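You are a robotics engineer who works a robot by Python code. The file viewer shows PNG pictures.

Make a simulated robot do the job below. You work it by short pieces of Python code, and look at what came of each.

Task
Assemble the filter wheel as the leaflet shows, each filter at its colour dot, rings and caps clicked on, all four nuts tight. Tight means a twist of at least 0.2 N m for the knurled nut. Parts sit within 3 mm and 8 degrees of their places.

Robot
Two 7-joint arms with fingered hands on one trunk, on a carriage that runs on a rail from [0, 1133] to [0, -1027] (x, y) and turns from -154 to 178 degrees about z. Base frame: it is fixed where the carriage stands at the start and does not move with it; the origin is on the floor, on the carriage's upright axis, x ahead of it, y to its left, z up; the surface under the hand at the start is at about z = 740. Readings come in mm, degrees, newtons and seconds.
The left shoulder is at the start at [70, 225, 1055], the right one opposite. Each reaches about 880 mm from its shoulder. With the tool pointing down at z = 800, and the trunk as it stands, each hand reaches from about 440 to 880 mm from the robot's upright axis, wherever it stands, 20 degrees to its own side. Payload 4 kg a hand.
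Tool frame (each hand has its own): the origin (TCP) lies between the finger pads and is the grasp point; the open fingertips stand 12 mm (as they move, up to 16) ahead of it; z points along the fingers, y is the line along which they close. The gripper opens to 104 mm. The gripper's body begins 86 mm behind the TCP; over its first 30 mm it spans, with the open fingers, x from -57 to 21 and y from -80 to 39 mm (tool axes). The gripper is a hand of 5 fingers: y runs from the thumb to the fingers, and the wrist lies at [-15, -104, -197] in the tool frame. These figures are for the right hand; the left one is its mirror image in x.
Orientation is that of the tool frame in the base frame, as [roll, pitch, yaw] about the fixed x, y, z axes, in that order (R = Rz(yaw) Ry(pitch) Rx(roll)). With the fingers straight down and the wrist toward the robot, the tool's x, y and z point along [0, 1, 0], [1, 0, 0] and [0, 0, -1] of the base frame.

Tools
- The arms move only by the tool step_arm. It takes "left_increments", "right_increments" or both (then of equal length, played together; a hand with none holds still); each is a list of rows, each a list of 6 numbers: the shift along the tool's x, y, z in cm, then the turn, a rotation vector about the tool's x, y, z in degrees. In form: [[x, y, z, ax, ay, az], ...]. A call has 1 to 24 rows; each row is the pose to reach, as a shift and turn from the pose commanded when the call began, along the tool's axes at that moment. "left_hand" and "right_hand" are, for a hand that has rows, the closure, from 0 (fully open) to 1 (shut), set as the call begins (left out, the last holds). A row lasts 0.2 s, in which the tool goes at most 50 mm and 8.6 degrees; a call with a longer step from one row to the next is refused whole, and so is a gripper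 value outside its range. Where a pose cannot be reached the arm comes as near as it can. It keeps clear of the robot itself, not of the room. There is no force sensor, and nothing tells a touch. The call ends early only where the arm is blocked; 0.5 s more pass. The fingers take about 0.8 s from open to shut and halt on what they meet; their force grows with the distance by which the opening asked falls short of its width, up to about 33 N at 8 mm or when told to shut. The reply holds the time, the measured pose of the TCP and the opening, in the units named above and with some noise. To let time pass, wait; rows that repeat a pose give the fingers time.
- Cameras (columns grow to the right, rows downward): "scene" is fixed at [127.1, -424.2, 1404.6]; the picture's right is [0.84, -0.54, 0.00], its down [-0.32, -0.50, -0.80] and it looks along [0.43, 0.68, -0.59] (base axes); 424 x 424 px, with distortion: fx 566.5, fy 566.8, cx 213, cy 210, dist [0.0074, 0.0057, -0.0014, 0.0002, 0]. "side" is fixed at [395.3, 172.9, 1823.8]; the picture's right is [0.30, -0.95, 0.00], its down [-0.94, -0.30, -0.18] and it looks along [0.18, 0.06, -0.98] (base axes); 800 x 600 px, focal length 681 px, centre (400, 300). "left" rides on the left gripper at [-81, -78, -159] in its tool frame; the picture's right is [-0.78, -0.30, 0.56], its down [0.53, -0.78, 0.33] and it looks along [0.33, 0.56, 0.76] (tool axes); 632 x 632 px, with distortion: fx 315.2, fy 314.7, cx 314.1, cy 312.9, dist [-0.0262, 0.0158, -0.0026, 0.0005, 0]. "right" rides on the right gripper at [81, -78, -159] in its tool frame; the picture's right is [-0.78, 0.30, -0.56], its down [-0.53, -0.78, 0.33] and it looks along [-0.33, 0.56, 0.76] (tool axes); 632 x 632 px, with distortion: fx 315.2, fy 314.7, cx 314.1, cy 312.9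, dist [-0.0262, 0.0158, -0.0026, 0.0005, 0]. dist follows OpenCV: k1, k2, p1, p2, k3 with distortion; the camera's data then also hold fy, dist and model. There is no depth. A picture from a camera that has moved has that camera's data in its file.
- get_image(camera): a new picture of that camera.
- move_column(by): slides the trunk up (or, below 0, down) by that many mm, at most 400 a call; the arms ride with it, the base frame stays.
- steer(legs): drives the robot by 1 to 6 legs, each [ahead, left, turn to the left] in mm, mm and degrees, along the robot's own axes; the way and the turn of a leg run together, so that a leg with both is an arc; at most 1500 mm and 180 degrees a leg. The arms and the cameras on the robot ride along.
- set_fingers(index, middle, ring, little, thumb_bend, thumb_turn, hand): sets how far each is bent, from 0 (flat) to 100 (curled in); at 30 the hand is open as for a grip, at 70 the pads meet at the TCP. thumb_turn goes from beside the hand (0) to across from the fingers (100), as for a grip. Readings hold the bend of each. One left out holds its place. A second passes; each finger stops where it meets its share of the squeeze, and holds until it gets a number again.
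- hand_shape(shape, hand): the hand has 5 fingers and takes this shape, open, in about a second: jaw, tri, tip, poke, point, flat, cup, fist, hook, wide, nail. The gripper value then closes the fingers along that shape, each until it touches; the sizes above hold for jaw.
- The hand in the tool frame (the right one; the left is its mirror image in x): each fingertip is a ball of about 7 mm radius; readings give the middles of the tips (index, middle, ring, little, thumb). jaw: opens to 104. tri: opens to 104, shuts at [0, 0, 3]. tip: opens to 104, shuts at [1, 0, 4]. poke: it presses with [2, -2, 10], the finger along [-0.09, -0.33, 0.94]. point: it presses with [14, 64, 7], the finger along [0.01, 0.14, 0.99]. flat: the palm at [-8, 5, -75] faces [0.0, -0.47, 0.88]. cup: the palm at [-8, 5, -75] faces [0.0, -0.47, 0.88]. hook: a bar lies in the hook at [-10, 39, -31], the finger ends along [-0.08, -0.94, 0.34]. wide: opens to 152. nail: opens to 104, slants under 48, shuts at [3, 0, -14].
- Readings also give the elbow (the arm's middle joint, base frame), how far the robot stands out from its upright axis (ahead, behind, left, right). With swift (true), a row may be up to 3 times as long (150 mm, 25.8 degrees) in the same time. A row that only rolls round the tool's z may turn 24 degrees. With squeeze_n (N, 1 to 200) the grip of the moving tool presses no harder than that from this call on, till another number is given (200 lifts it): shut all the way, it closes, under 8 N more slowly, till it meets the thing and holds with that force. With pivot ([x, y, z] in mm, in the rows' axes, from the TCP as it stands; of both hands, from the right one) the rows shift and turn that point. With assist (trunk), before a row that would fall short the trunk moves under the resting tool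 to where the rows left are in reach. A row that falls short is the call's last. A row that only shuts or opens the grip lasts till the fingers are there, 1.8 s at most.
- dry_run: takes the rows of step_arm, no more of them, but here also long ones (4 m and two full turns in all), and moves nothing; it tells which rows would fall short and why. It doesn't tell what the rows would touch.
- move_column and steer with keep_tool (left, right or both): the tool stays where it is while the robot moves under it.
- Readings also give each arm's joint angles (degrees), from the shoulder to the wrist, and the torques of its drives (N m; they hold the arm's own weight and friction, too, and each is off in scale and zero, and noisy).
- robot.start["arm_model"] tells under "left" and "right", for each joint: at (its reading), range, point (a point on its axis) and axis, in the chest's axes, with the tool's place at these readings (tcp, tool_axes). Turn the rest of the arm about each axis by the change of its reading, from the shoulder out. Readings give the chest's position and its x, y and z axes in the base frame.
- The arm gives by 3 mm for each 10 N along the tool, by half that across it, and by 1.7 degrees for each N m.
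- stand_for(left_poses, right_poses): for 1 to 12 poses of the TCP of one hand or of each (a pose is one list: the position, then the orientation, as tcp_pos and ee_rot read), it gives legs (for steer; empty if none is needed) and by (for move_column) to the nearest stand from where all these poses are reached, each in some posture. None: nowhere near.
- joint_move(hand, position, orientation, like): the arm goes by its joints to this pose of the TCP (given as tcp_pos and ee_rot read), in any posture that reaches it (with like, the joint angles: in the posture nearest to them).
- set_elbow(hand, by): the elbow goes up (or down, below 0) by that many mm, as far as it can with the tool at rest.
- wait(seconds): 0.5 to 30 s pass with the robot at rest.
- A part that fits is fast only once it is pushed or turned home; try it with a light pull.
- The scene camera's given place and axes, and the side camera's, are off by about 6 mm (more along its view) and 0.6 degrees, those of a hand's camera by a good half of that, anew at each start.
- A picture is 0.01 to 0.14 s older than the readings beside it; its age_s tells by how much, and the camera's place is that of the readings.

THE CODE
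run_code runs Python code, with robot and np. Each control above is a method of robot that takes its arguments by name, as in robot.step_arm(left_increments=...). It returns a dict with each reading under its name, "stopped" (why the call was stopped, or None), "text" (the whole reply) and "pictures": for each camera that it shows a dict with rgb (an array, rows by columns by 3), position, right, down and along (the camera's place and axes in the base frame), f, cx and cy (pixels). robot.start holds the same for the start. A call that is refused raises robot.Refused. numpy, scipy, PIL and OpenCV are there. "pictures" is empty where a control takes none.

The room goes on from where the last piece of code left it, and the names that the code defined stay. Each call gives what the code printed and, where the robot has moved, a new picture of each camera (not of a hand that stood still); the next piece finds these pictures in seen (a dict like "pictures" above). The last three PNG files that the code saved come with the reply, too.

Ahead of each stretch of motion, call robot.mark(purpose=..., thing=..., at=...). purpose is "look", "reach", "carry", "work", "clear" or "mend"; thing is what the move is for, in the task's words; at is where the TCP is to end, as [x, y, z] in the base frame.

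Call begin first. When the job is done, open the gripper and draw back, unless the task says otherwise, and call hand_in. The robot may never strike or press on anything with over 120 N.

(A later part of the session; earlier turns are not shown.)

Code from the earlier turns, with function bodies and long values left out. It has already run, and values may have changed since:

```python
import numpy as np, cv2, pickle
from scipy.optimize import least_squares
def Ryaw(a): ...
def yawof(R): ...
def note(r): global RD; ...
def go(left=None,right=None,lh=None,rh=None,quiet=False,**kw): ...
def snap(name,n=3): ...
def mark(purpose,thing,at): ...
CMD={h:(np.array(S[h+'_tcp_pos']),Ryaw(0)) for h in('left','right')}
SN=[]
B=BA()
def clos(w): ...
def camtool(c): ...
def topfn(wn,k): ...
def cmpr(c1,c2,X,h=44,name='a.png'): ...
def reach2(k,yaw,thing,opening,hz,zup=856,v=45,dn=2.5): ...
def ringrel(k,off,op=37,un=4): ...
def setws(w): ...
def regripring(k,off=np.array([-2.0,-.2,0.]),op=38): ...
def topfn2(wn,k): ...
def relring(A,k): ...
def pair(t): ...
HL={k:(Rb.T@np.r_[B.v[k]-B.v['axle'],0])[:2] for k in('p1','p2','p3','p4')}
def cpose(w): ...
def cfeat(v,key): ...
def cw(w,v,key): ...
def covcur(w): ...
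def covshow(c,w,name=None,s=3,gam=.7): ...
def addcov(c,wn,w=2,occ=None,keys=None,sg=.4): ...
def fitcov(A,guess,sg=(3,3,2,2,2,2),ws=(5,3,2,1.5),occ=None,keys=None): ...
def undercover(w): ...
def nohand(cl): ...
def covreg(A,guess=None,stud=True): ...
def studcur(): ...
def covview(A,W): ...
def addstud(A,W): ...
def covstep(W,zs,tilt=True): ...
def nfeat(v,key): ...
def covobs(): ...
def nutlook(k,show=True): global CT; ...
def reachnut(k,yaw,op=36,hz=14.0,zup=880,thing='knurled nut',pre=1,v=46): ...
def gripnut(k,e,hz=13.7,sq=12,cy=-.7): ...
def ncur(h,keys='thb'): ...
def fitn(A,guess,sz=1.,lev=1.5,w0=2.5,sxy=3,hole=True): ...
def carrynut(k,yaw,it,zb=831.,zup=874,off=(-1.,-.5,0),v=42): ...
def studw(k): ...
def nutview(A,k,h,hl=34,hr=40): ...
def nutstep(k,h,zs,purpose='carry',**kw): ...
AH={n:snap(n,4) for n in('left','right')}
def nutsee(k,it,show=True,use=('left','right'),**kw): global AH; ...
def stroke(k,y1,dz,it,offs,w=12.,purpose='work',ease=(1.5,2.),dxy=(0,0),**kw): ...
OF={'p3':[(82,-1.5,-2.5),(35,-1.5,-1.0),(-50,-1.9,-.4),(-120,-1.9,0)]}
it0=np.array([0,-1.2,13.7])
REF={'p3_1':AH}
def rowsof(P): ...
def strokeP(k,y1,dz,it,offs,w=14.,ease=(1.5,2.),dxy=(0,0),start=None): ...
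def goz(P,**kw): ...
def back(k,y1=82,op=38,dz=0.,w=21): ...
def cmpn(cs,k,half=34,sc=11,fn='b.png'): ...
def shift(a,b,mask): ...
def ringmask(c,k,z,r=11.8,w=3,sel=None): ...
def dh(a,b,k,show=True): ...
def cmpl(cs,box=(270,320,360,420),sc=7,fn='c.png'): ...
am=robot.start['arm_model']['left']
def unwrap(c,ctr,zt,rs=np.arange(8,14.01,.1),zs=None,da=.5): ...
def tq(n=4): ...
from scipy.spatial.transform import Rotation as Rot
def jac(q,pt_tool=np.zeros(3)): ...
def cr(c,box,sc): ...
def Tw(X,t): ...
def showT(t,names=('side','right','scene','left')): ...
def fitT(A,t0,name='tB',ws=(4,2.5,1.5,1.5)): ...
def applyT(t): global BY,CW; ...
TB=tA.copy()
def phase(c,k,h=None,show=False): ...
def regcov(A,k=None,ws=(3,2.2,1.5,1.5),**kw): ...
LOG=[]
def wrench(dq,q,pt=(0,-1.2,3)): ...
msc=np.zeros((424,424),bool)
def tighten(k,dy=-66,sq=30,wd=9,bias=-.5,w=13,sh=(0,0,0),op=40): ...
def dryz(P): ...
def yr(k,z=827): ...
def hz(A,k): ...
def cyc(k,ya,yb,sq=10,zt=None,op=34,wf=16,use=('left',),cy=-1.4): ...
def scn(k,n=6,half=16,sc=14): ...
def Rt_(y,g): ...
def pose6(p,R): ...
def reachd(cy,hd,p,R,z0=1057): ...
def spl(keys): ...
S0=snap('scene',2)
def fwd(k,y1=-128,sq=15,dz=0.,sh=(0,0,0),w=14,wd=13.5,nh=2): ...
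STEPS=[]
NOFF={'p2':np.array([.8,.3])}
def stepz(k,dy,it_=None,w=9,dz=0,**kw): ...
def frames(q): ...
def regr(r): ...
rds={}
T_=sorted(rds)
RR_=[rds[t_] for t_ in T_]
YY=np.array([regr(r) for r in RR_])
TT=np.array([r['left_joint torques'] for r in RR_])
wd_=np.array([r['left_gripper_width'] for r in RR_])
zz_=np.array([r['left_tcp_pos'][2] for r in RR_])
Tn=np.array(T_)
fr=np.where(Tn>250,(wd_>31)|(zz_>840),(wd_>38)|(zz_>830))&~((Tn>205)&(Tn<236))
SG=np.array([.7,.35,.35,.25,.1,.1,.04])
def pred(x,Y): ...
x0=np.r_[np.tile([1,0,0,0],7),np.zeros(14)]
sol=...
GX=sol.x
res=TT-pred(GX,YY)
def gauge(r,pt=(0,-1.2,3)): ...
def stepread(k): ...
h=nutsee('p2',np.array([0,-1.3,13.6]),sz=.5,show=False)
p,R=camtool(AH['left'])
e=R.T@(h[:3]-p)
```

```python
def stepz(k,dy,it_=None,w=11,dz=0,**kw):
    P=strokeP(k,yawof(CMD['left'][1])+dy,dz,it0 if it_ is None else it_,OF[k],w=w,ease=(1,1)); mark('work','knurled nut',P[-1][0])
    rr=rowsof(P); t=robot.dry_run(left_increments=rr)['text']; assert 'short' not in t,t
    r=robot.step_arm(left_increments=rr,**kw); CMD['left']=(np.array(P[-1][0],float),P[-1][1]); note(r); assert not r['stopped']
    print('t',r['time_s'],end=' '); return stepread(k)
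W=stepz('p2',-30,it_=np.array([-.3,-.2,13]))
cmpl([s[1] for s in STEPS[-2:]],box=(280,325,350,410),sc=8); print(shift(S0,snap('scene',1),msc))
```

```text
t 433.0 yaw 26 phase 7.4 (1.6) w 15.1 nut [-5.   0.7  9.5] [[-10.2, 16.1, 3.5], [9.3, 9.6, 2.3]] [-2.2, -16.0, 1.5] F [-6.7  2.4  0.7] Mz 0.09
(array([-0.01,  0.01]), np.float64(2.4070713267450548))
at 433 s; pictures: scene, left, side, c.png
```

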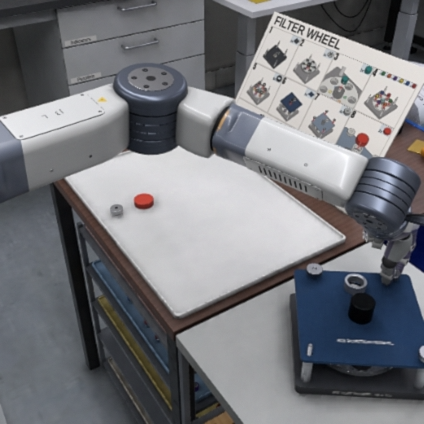

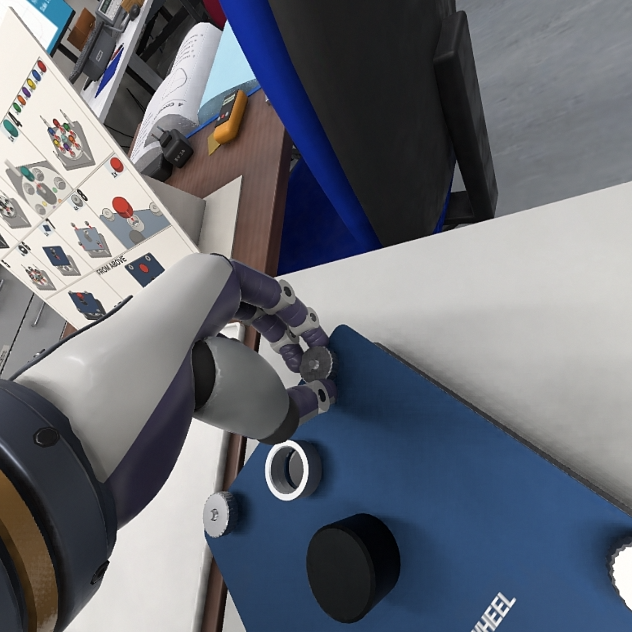

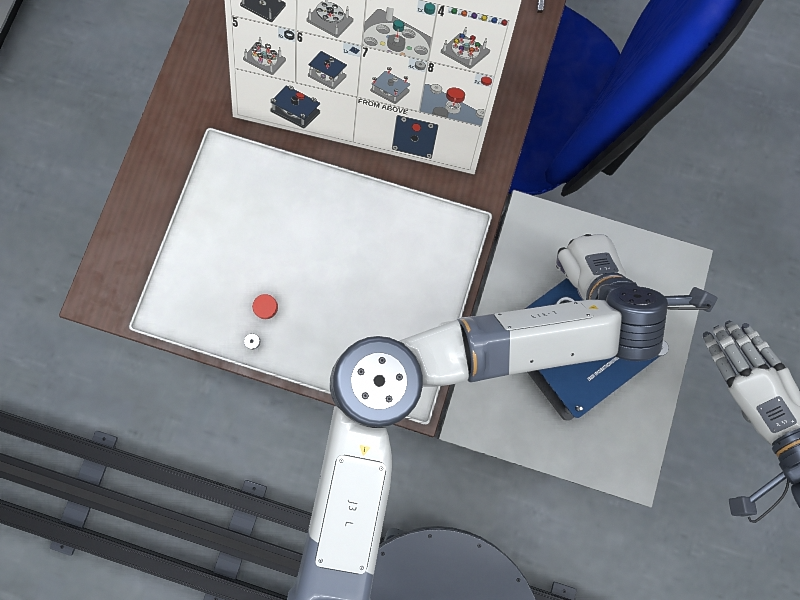

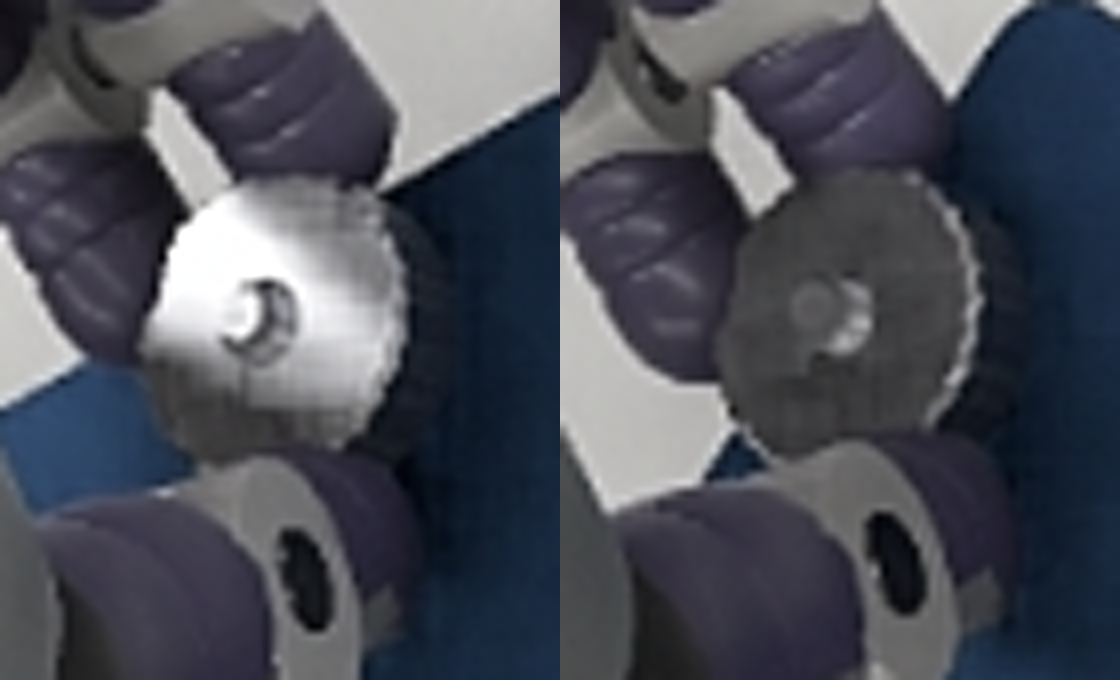

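```python
W=stepz('p2',-24,it_=np.array([-.3,-.2,13]))
if np.linalg.norm(W[:2])<8 and RD['left_fingertips'][4][0]>-7: W=stepz('p2',-24,it_=np.array([-.3,-.2,13]))
cmpl([s[1] for s in STEPS[-3:]],box=(280,325,350,410),sc=7); print(shift(S0,snap('scene',1),msc))
```

```text
t 434.3 yaw 2 phase 5.4 (4.9) w 15.1 nut [-3.4  1.  13. ] [[-9.2, 16.3, 3.9], [9.6, 8.9, 2.1]] [-3.8, -16.2, 1.8] F [-6.   4.4  1.1] Mz 0.22
t 435.6 yaw -22 phase 5.3 (8.1) w 10.3 nut [-2.9 -6.2 12.5] [[-5.3, 11.0, 2.9], [8.1, 10.1, 3.1]] [8.8, 5.6, -5.6] F [ -4.7 -11.2   0.7] Mz 0.08
(array([-0.02,  0.02]), np.float64(2.6760106917324893))
at 436 s; pictures: scene, left, side, c.png
```

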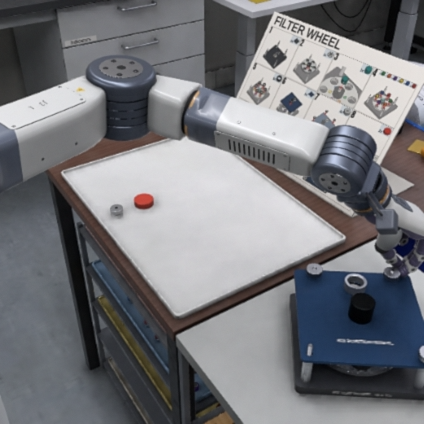

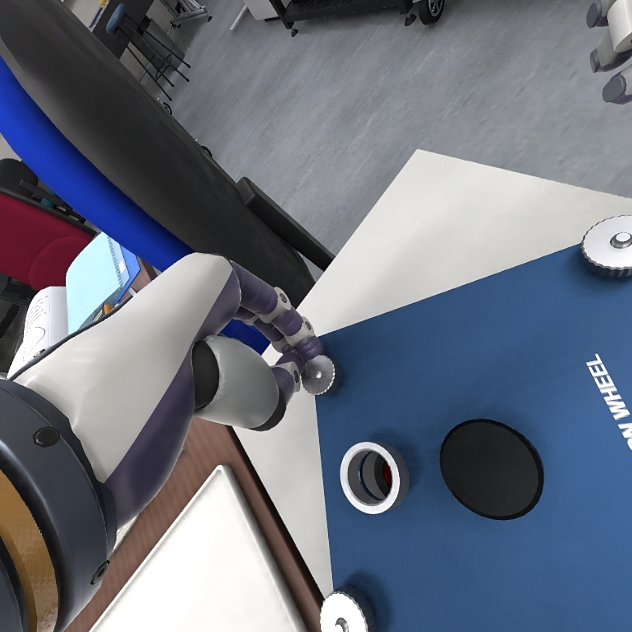

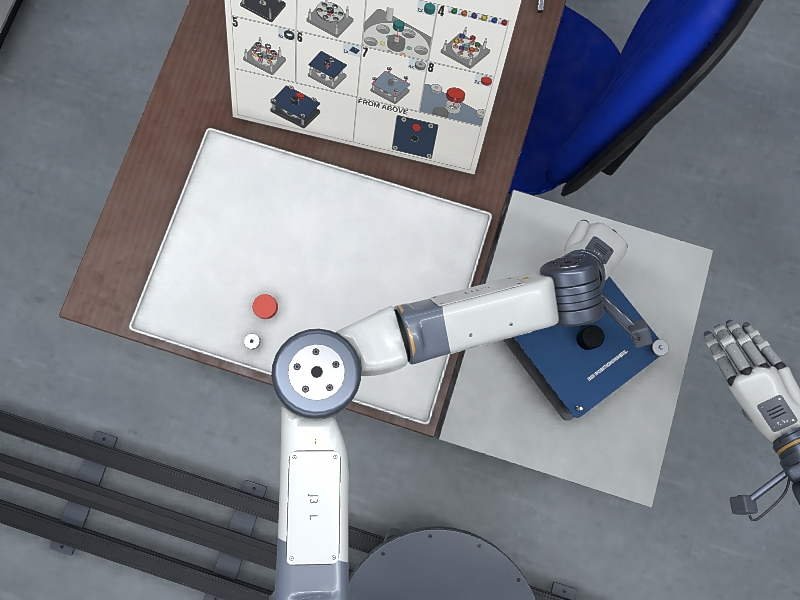

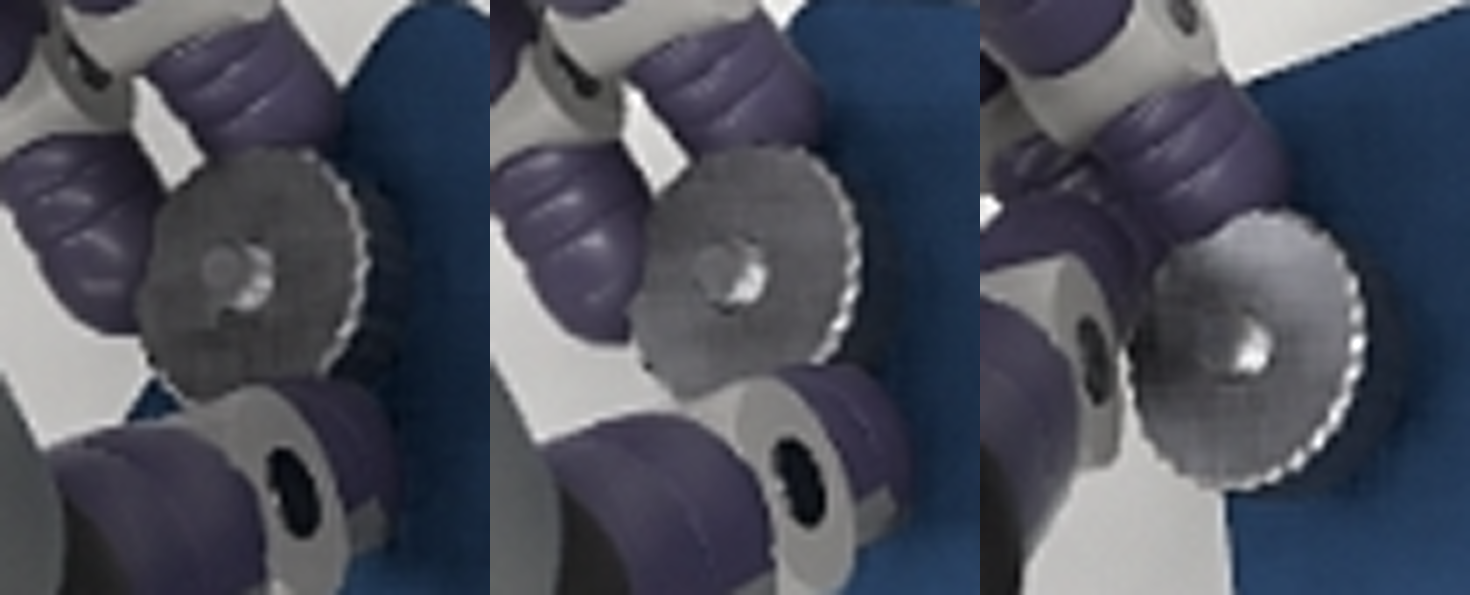

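```python
p0,R0=CMD['left']; d=R0@np.array([1.5,3.5,0])
mark('mend','knurled nut',p0+d+[0,0,18]); go([(p0+d+[0,0,2],R0),(p0+d+[0,0,11],R0),(p0+d+[0,0,18],R0)])
p0,R0=CMD['left']; y1=40; tg=np.r_[B.v['p2']-(Ryaw(y1)@[0,-1.2,0])[:2]-[-1.8,-1.3],823.2]
pl_=spl([(0,*p0,-22),(1,*p0,-19),(5,*tg[:2],p0[2]-1,13),(8,*tg[:2],825.5,36.5),(9,*tg,y1)])
for q,R_ in pl_: print(q.round(1),round(yawof(R_)))
mark('mend','knurled nut',tg); goz(pl_,lh=clos(35))
h=nutsee('p2',np.array([0,-1.3,12.]),sz=.5); print(phase(AH['left'],'p2')[:2],gauge(RD)); print(shift(S0,snap('scene',2),msc))
```

```text
left t 436.8 cmd [707.72 -38.07 841.85] yaw -22.0 meas-cmd [-0.32 -0.63 -0.65] rot [ 0.19 -0.08 -0.1 ] w 5.8 stopped None
[707.7 -38.1 841.9] -19
[707.2 -38.  841.8] -13
[706.1 -37.8 841.6] -5
[705.  -37.6 841.3] 4
[704.4 -37.5 840.9] 13
[704.4 -37.5 837.3] 22
[704.4 -37.5 830.7] 30
[704.4 -37.5 825.5] 36
[704.4 -37.5 823.2] 40
left t 439.0 cmd [704.44 -37.51 823.2 ] yaw 40.0 meas-cmd [-2.84 -1.19 -1.  ] rot [-0.23 -0.19  0.1 ] w 33.8 stopped None
true-cmd [-0.75 -1.29  0.32] sd [0.21 0.23 0.18] res [0.5, 0.32]
nut off [ 0.86 -0.03] bottom 811.47 [0.31 0.07] [0.27 0.43 0.45 0.94 1.19] in tool [ 0.18 -1.38 12.05] tool z 823.52
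(np.float64(1.9589638208211093), np.float64(3.029335223584076)) (array([ 0.56, -0.1 ,  1.15,  0.01, -0.01,  0.03]), np.float64(0.04786196537999442))
(array([0.03, 0.02]), np.float64(2.300630788658817))
at 439 s; pictures: scene, left, side, a.png
```

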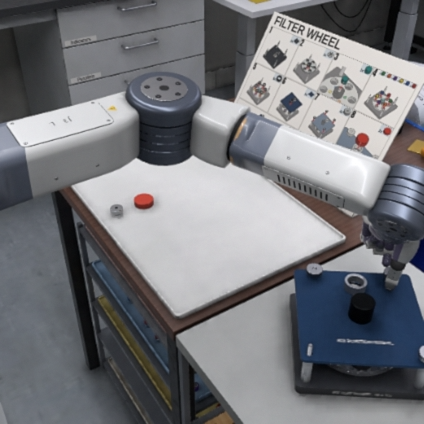

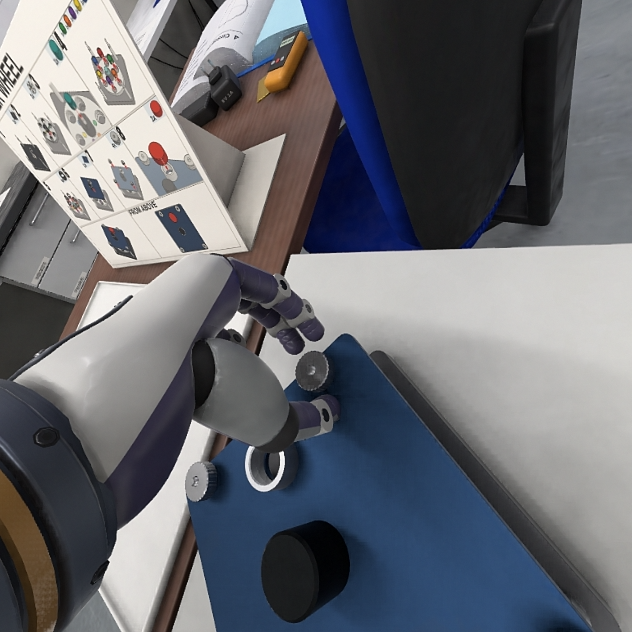

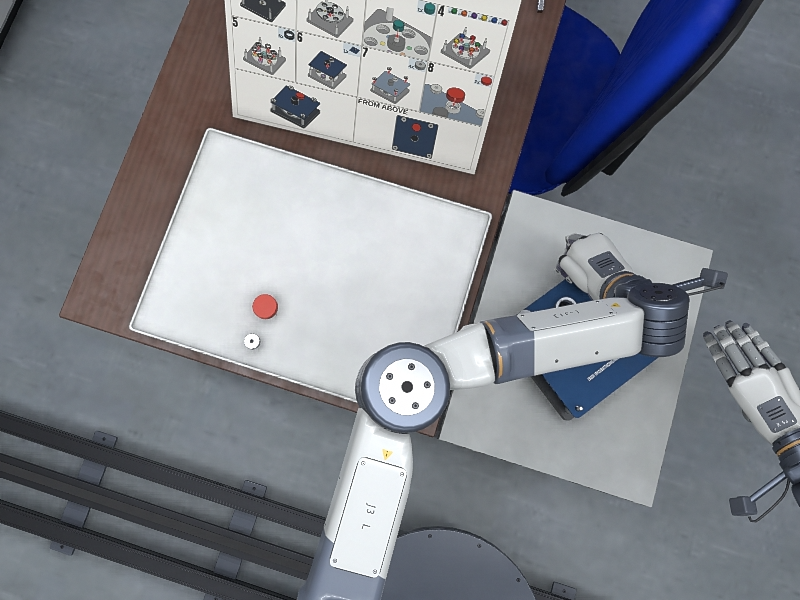

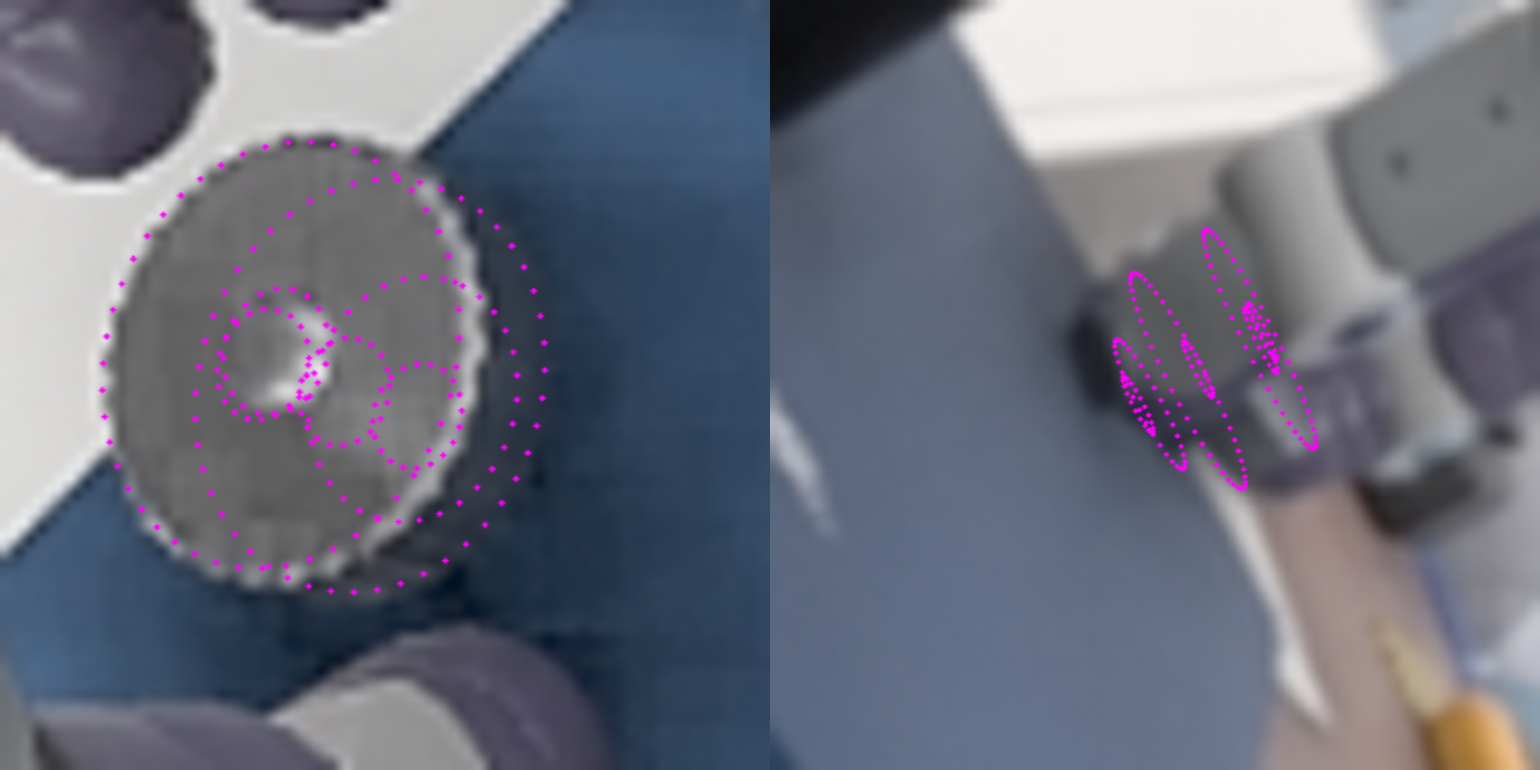

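```python
OF['p2']=[(86,-1.1,-1.5),(40,-1.7,-1.3),(-40,-2.,-1.2),(-111,-2.,-.8)]
it0=np.array([.3,-.8,13.])
fwd('p2',y1=5,sq=24,dz=0,sh=(.4,-.3,1.1),w=11,wd=8,nh=3)
W=stepread('p2'); cmpl([s[1] for s in STEPS[-1:]],box=(280,325,350,410),sc=7)
```

```text
left t 441.1 cmd [704.37 -38.56 822.1 ] yaw 5.0 meas-cmd [2.43 5.26 1.7 ] rot [ 0.34 -0.37  0.5 ] w 4.7 stopped None
[[-8.6, 11.1, 5.1], [8.7, 9.7, 3.3]] [7.1, -3.2, -0.4] [16.41, -6.21, 7.06, 3.7, 1.19, 1.72, 0.19]
yaw 5 phase 3.1 (7.9) w 4.7 nut [-7.9 -3.5 12.2] [[-8.6, 11.1, 5.1], [8.7, 9.7, 3.3]] [7.1, -3.2, -0.4] F [-8.2 -6.7  3.9] Mz 0.03
at 441 s; pictures: scene, left, side, c.png
```

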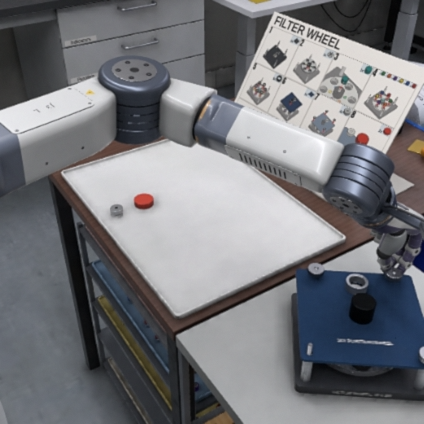

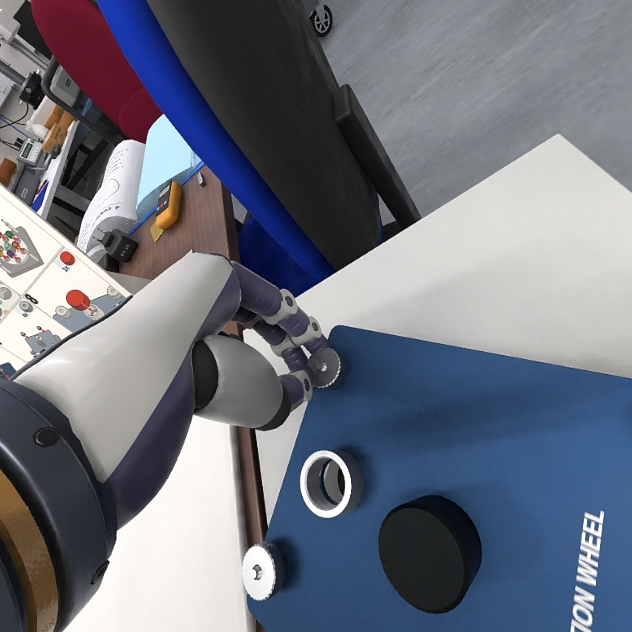

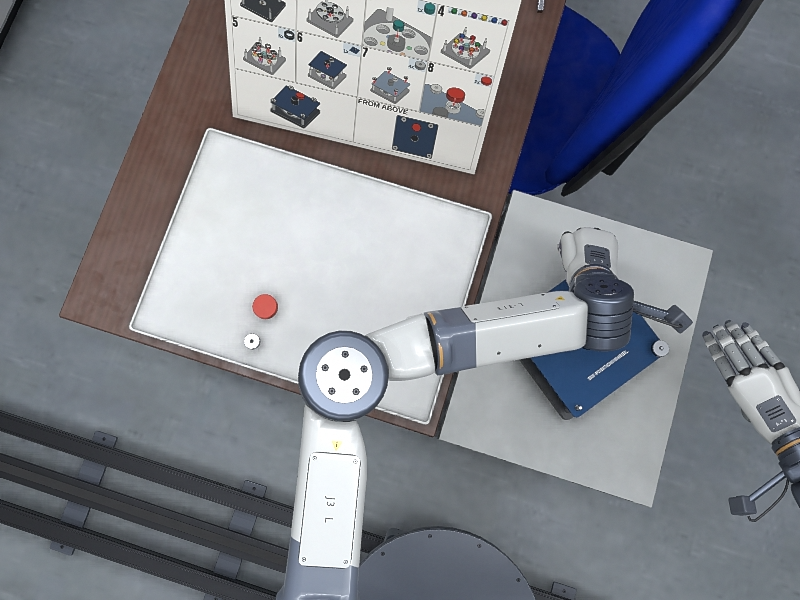

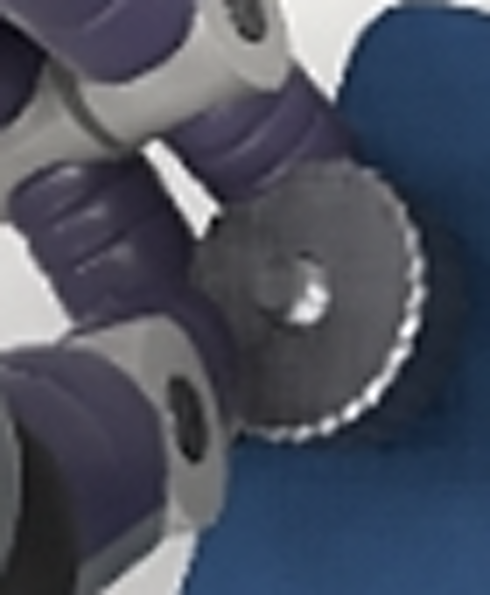

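```python
p0,R0=CMD['left']; d=np.array([3.5,5.5,0])
mark('mend','knurled nut',p0+d+[0,0,19]); go([(p0+d+[0,0,3],R0),(p0+d+[0,0,12],R0),(p0+d+[0,0,19],R0)])
print(RD['left_bend'],RD['left_fingertips'])
r=robot.set_fingers(hand='left',index=55,middle=55,thumb_bend=54); note(r); print(r['left_bend'],r['left_fingertips'],r['left_gripper_width'],r['left_shape'])
CM={n:snap(n,3) for n in('left','right','side','scene')}
t1=fitT({n:CM[n] for n in('left','scene','side')},TB+[2,0,-1],name='tC',ws=(6,4,2.5,1.5,1.5)); showT(t1)
```

```text
left t 442.5 cmd [707.87 -33.06 841.1 ] yaw 5.0 meas-cmd [-0.27  0.66 -0.2 ] rot [ 0.11 -0.09 -0.  ] w 9.4 stopped None
[67.0, 67.0, 95.0, 96.0, 66.0, 100.0] [[-9.4, 10.7, 3.3], [8.5, 10.8, 1.8], [24.5, -6.9, -55.3], [35.6, -8.1, -62.0], [1.1, -12.0, 2.7]]
[55.0, 56.0, 95.0, 96.0, 57.0, 100.0] [[-6.1, 25.8, 4.6], [11.5, 25.8, 3.2], [24.5, -6.9, -55.3], [35.6, -8.1, -62.0], [2.0, -27.7, 3.0]] 39.9 fingers
[ 6.66 -3.77  3.5 ] [0.13 0.12 0.08] true-cmd [-1.54 -0.53  1.41] meas-cmd [-0.07  0.26  0.  ] [-0.43 -0.64 -0.6   0.02 -0.16 -0.03]
at 443 s; pictures: scene, left, side, a.png
```

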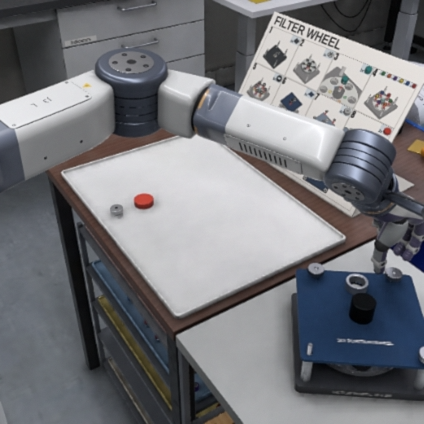

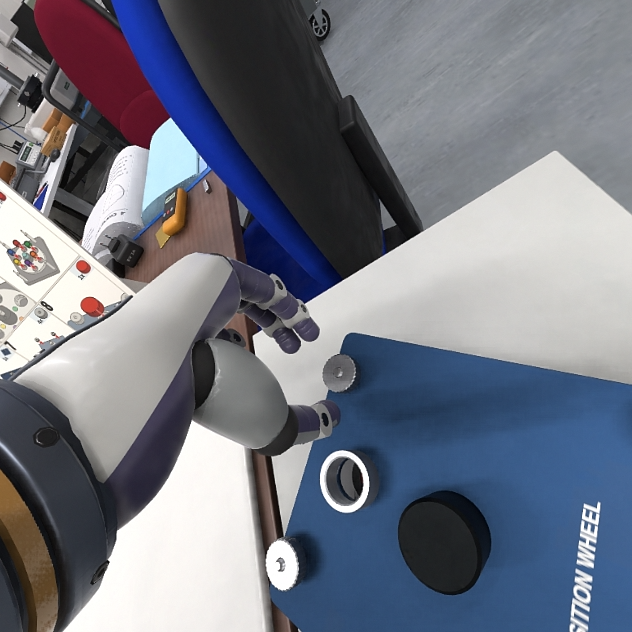

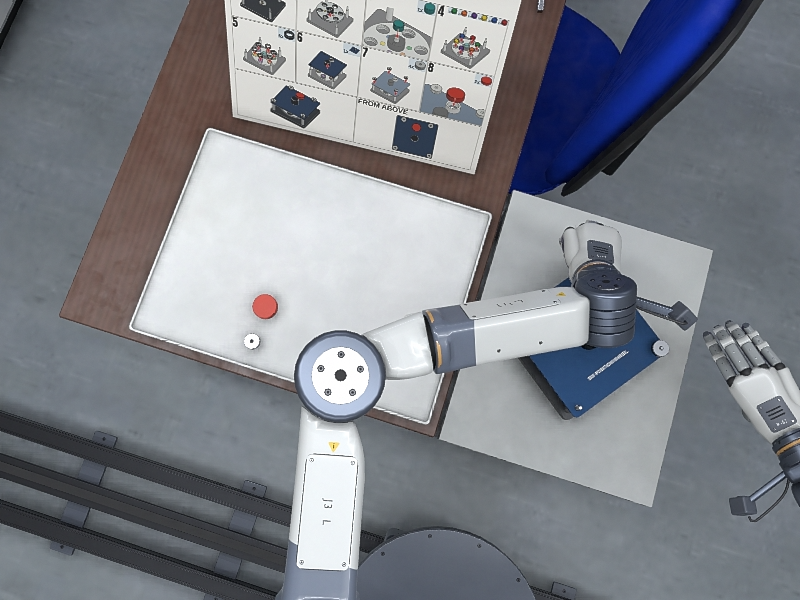

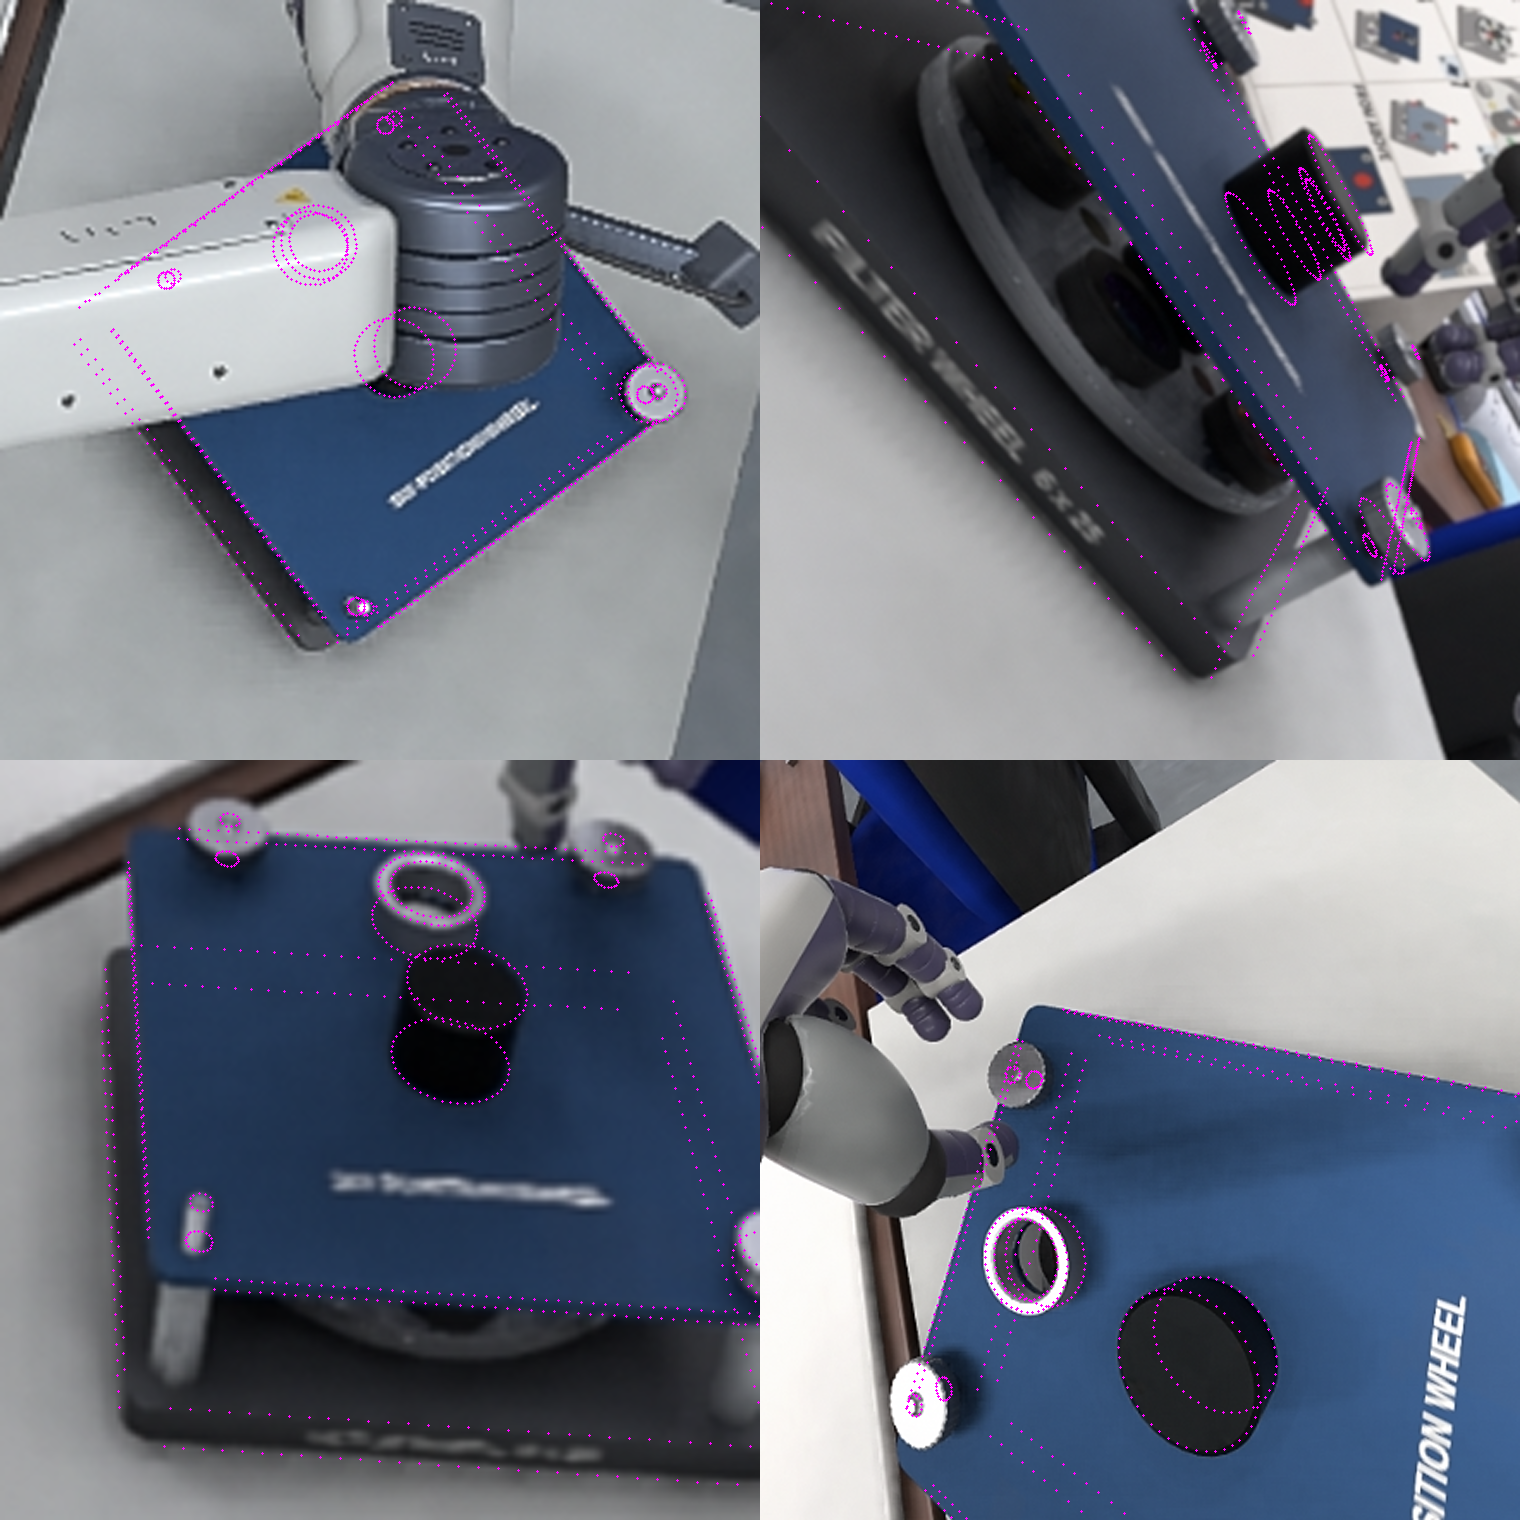

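```python
applyT(t1); TB=t1.copy(); print({k:B.v[k] for k in HL})
p0,R0=CMD['left']; y1=15; ITP=np.array([-2.8,-.3,12.])
tg=np.r_[B.v['p2']+NOFF['p2']-(Ryaw(y1)@ITP)[:2]-[-1.3,-.9],822.8]
pl_=spl([(0,*p0,5),(2,*tg[:2],836,11),(4,*tg,y1)])
mark('mend','knurled nut',tg); goz(pl_,squeeze_n=200)
h=nutsee('p2',np.array([-2.8,-.3,12.]),sz=.4,use=('left',)); print(phase(AH['left'],'p2')[:2],gauge(RD),RD['left_fingertips'],RD['left_shape'])
```

```text
{'p1': array([610.99,  28.32]), 'p2': array([703.09, -41.86]), 'p3': array([ 625.39, -173.61]), 'p4': array([504.57, -81.67])}
left t 444.8 cmd [704.76 -37.88 822.8 ] yaw 15.0 meas-cmd [-0.86 -0.92  0.  ] rot [-0.07 -0.12  0.1 ] w 40.1 stopped None
true-cmd [-1.2  -0.44  0.25] sd [0.19 0.21 0.13] res [0.41, 0.4]
nut off [1.04 0.12] bottom 811.16 [ 0.26 -0.23] [0.3  0.36 0.39 1.02 1.16] in tool [-3.46 -0.37 11.89] tool z 823.05
(np.float64(2.898022465415957), np.float64(4.464061718940018)) (array([-0.65,  0.22,  1.05,  0.01,  0.01, -0.03]), np.float64(0.046696097011894845)) [[-6.1, 25.8, 4.6], [11.5, 25.8, 3.2], [24.5, -6.9, -55.3], [35.6, -8.1, -62.0], [2.0, -27.7, 3.0]] fingers
at 445 s; pictures: scene, left, side, a.png
```

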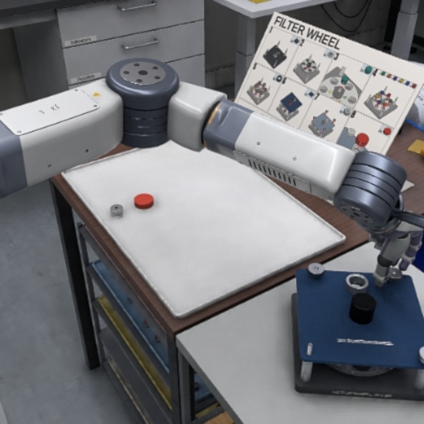

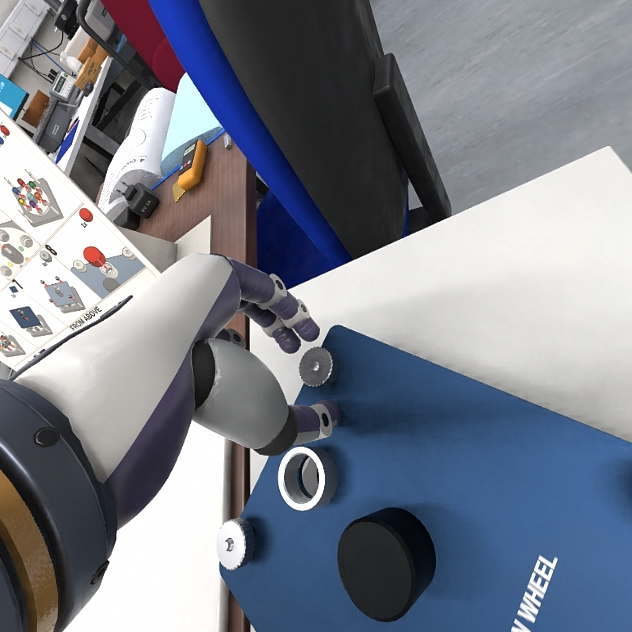

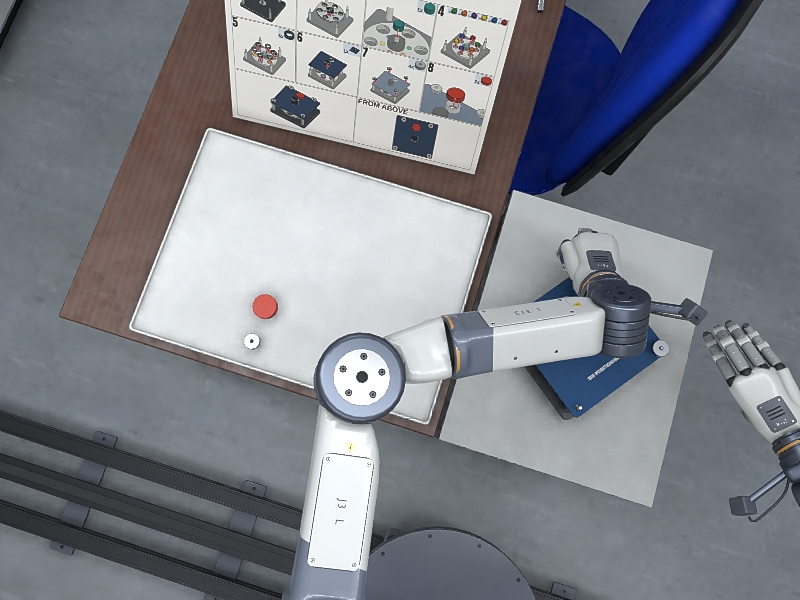

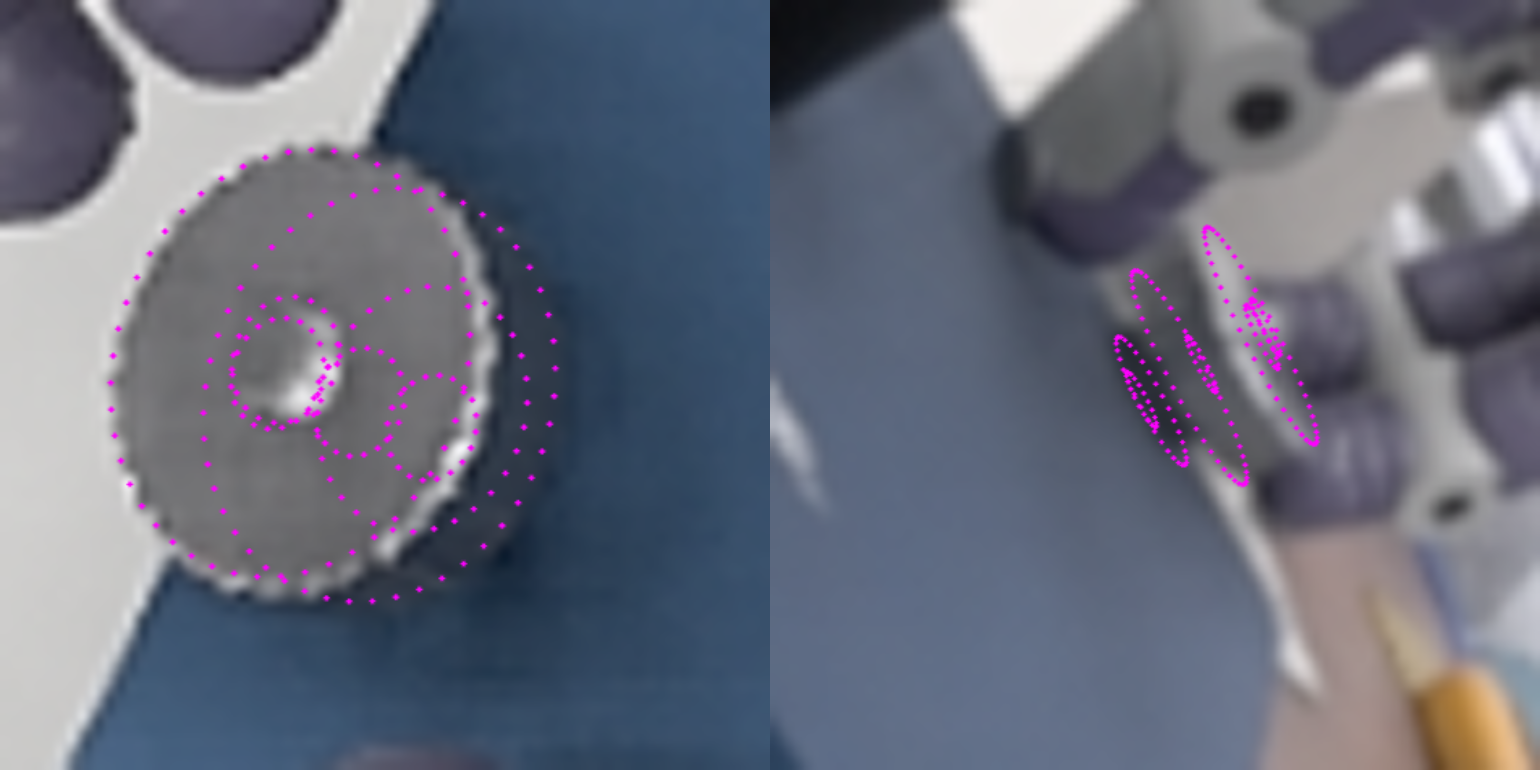

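```python
mark('work','knurled nut',CMD['left'][0])
def fing(k,**kw):
    r=robot.set_fingers(hand='left',**kw); note(r); print('t',r['time_s'],r['left_bend'],end=' '); return stepread(k)
W=fing('p2',index=67,thumb_bend=66)
cmpl([AH['left'],STEPS[-1][1]],box=(280,325,350,410),sc=8)
```

```text
t 446.1 [65.0, 55.0, 95.0, 96.0, 66.0, 100.0] yaw 15 phase 5.5 (5.7) w 13.7 nut [-2.7 -0.5 12.5] [[-7.5, 13.2, 3.9], [11.5, 25.8, 3.2]] [2.0, -15.7, 4.2] F [ 2.1 -0.6  3.5] Mz 0.03
at 446 s; pictures: scene, left, side, c.png
```

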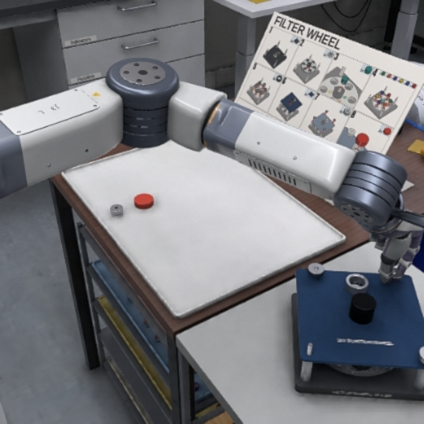

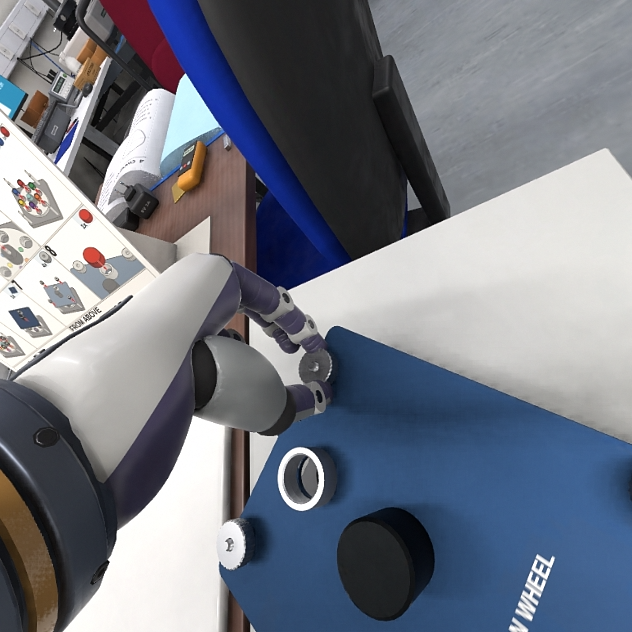

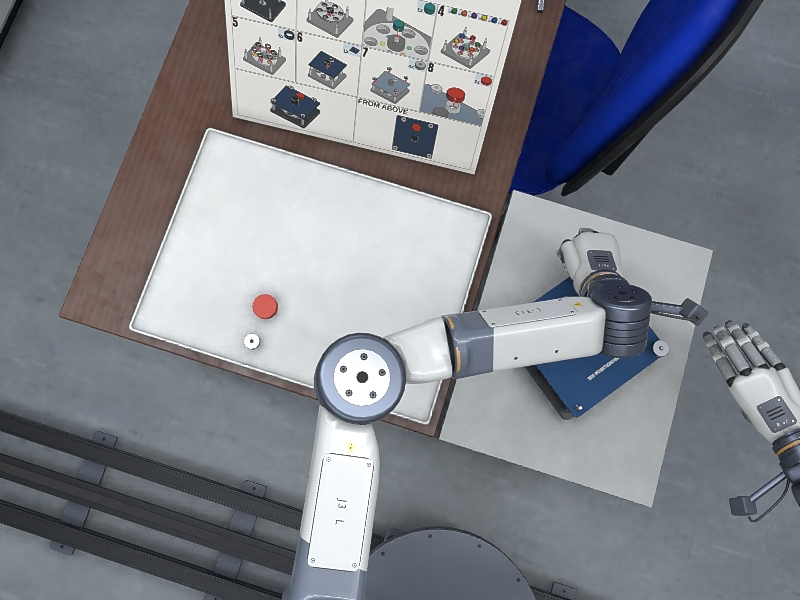

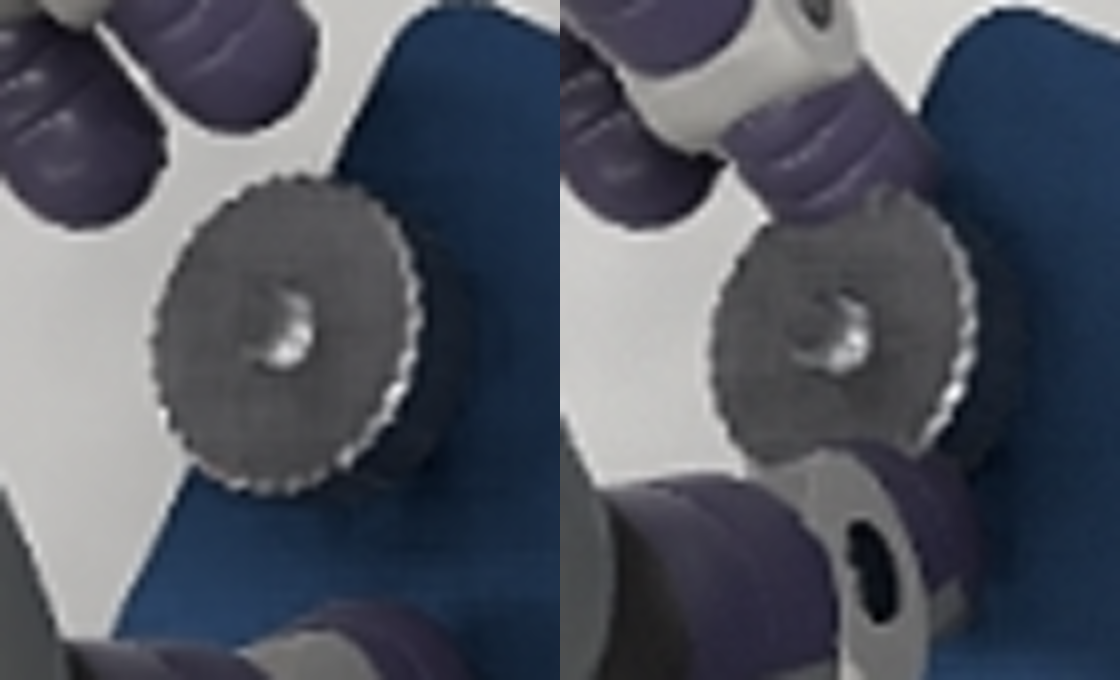

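```python
W=fing('p2',index=71,thumb_bend=69)
OF['p2']=[(86,-1.1,-1.5),(15,-2.2,-.6),(-40,-2.4,-.9),(-111,-2.,-.8)]
if np.linalg.norm(W[:2])<7: W=stepz('p2',-17,it_=np.array([-3.3,-.4,13]),w=9,dz=.4)
cmpl([s[1] for s in STEPS[-3:]],box=(280,325,350,410),sc=7)
```

```text
t 447.5 [66.0, 55.0, 95.0, 96.0, 67.0, 100.0] yaw 15 phase 4.6 (5.4) w 12.3 nut [-2.7 -1.3 12.4] [[-6.6, 11.1, 5.5], [11.5, 25.8, 3.2]] [3.6, -13.9, 3.4] F [ 2.5 -2.   4.4] Mz 0.10
t 448.6 yaw -2 phase 2.7 (5.7) w 11.6 nut [-5.9 -1.6 12.6] [[-6.6, 11.1, 5.5], [11.5, 25.8, 3.2]] [3.7, -12.6, 2.2] F [-4.1  3.4  8.9] Mz 0.12
at 449 s; pictures: scene, left, side, c.png
```

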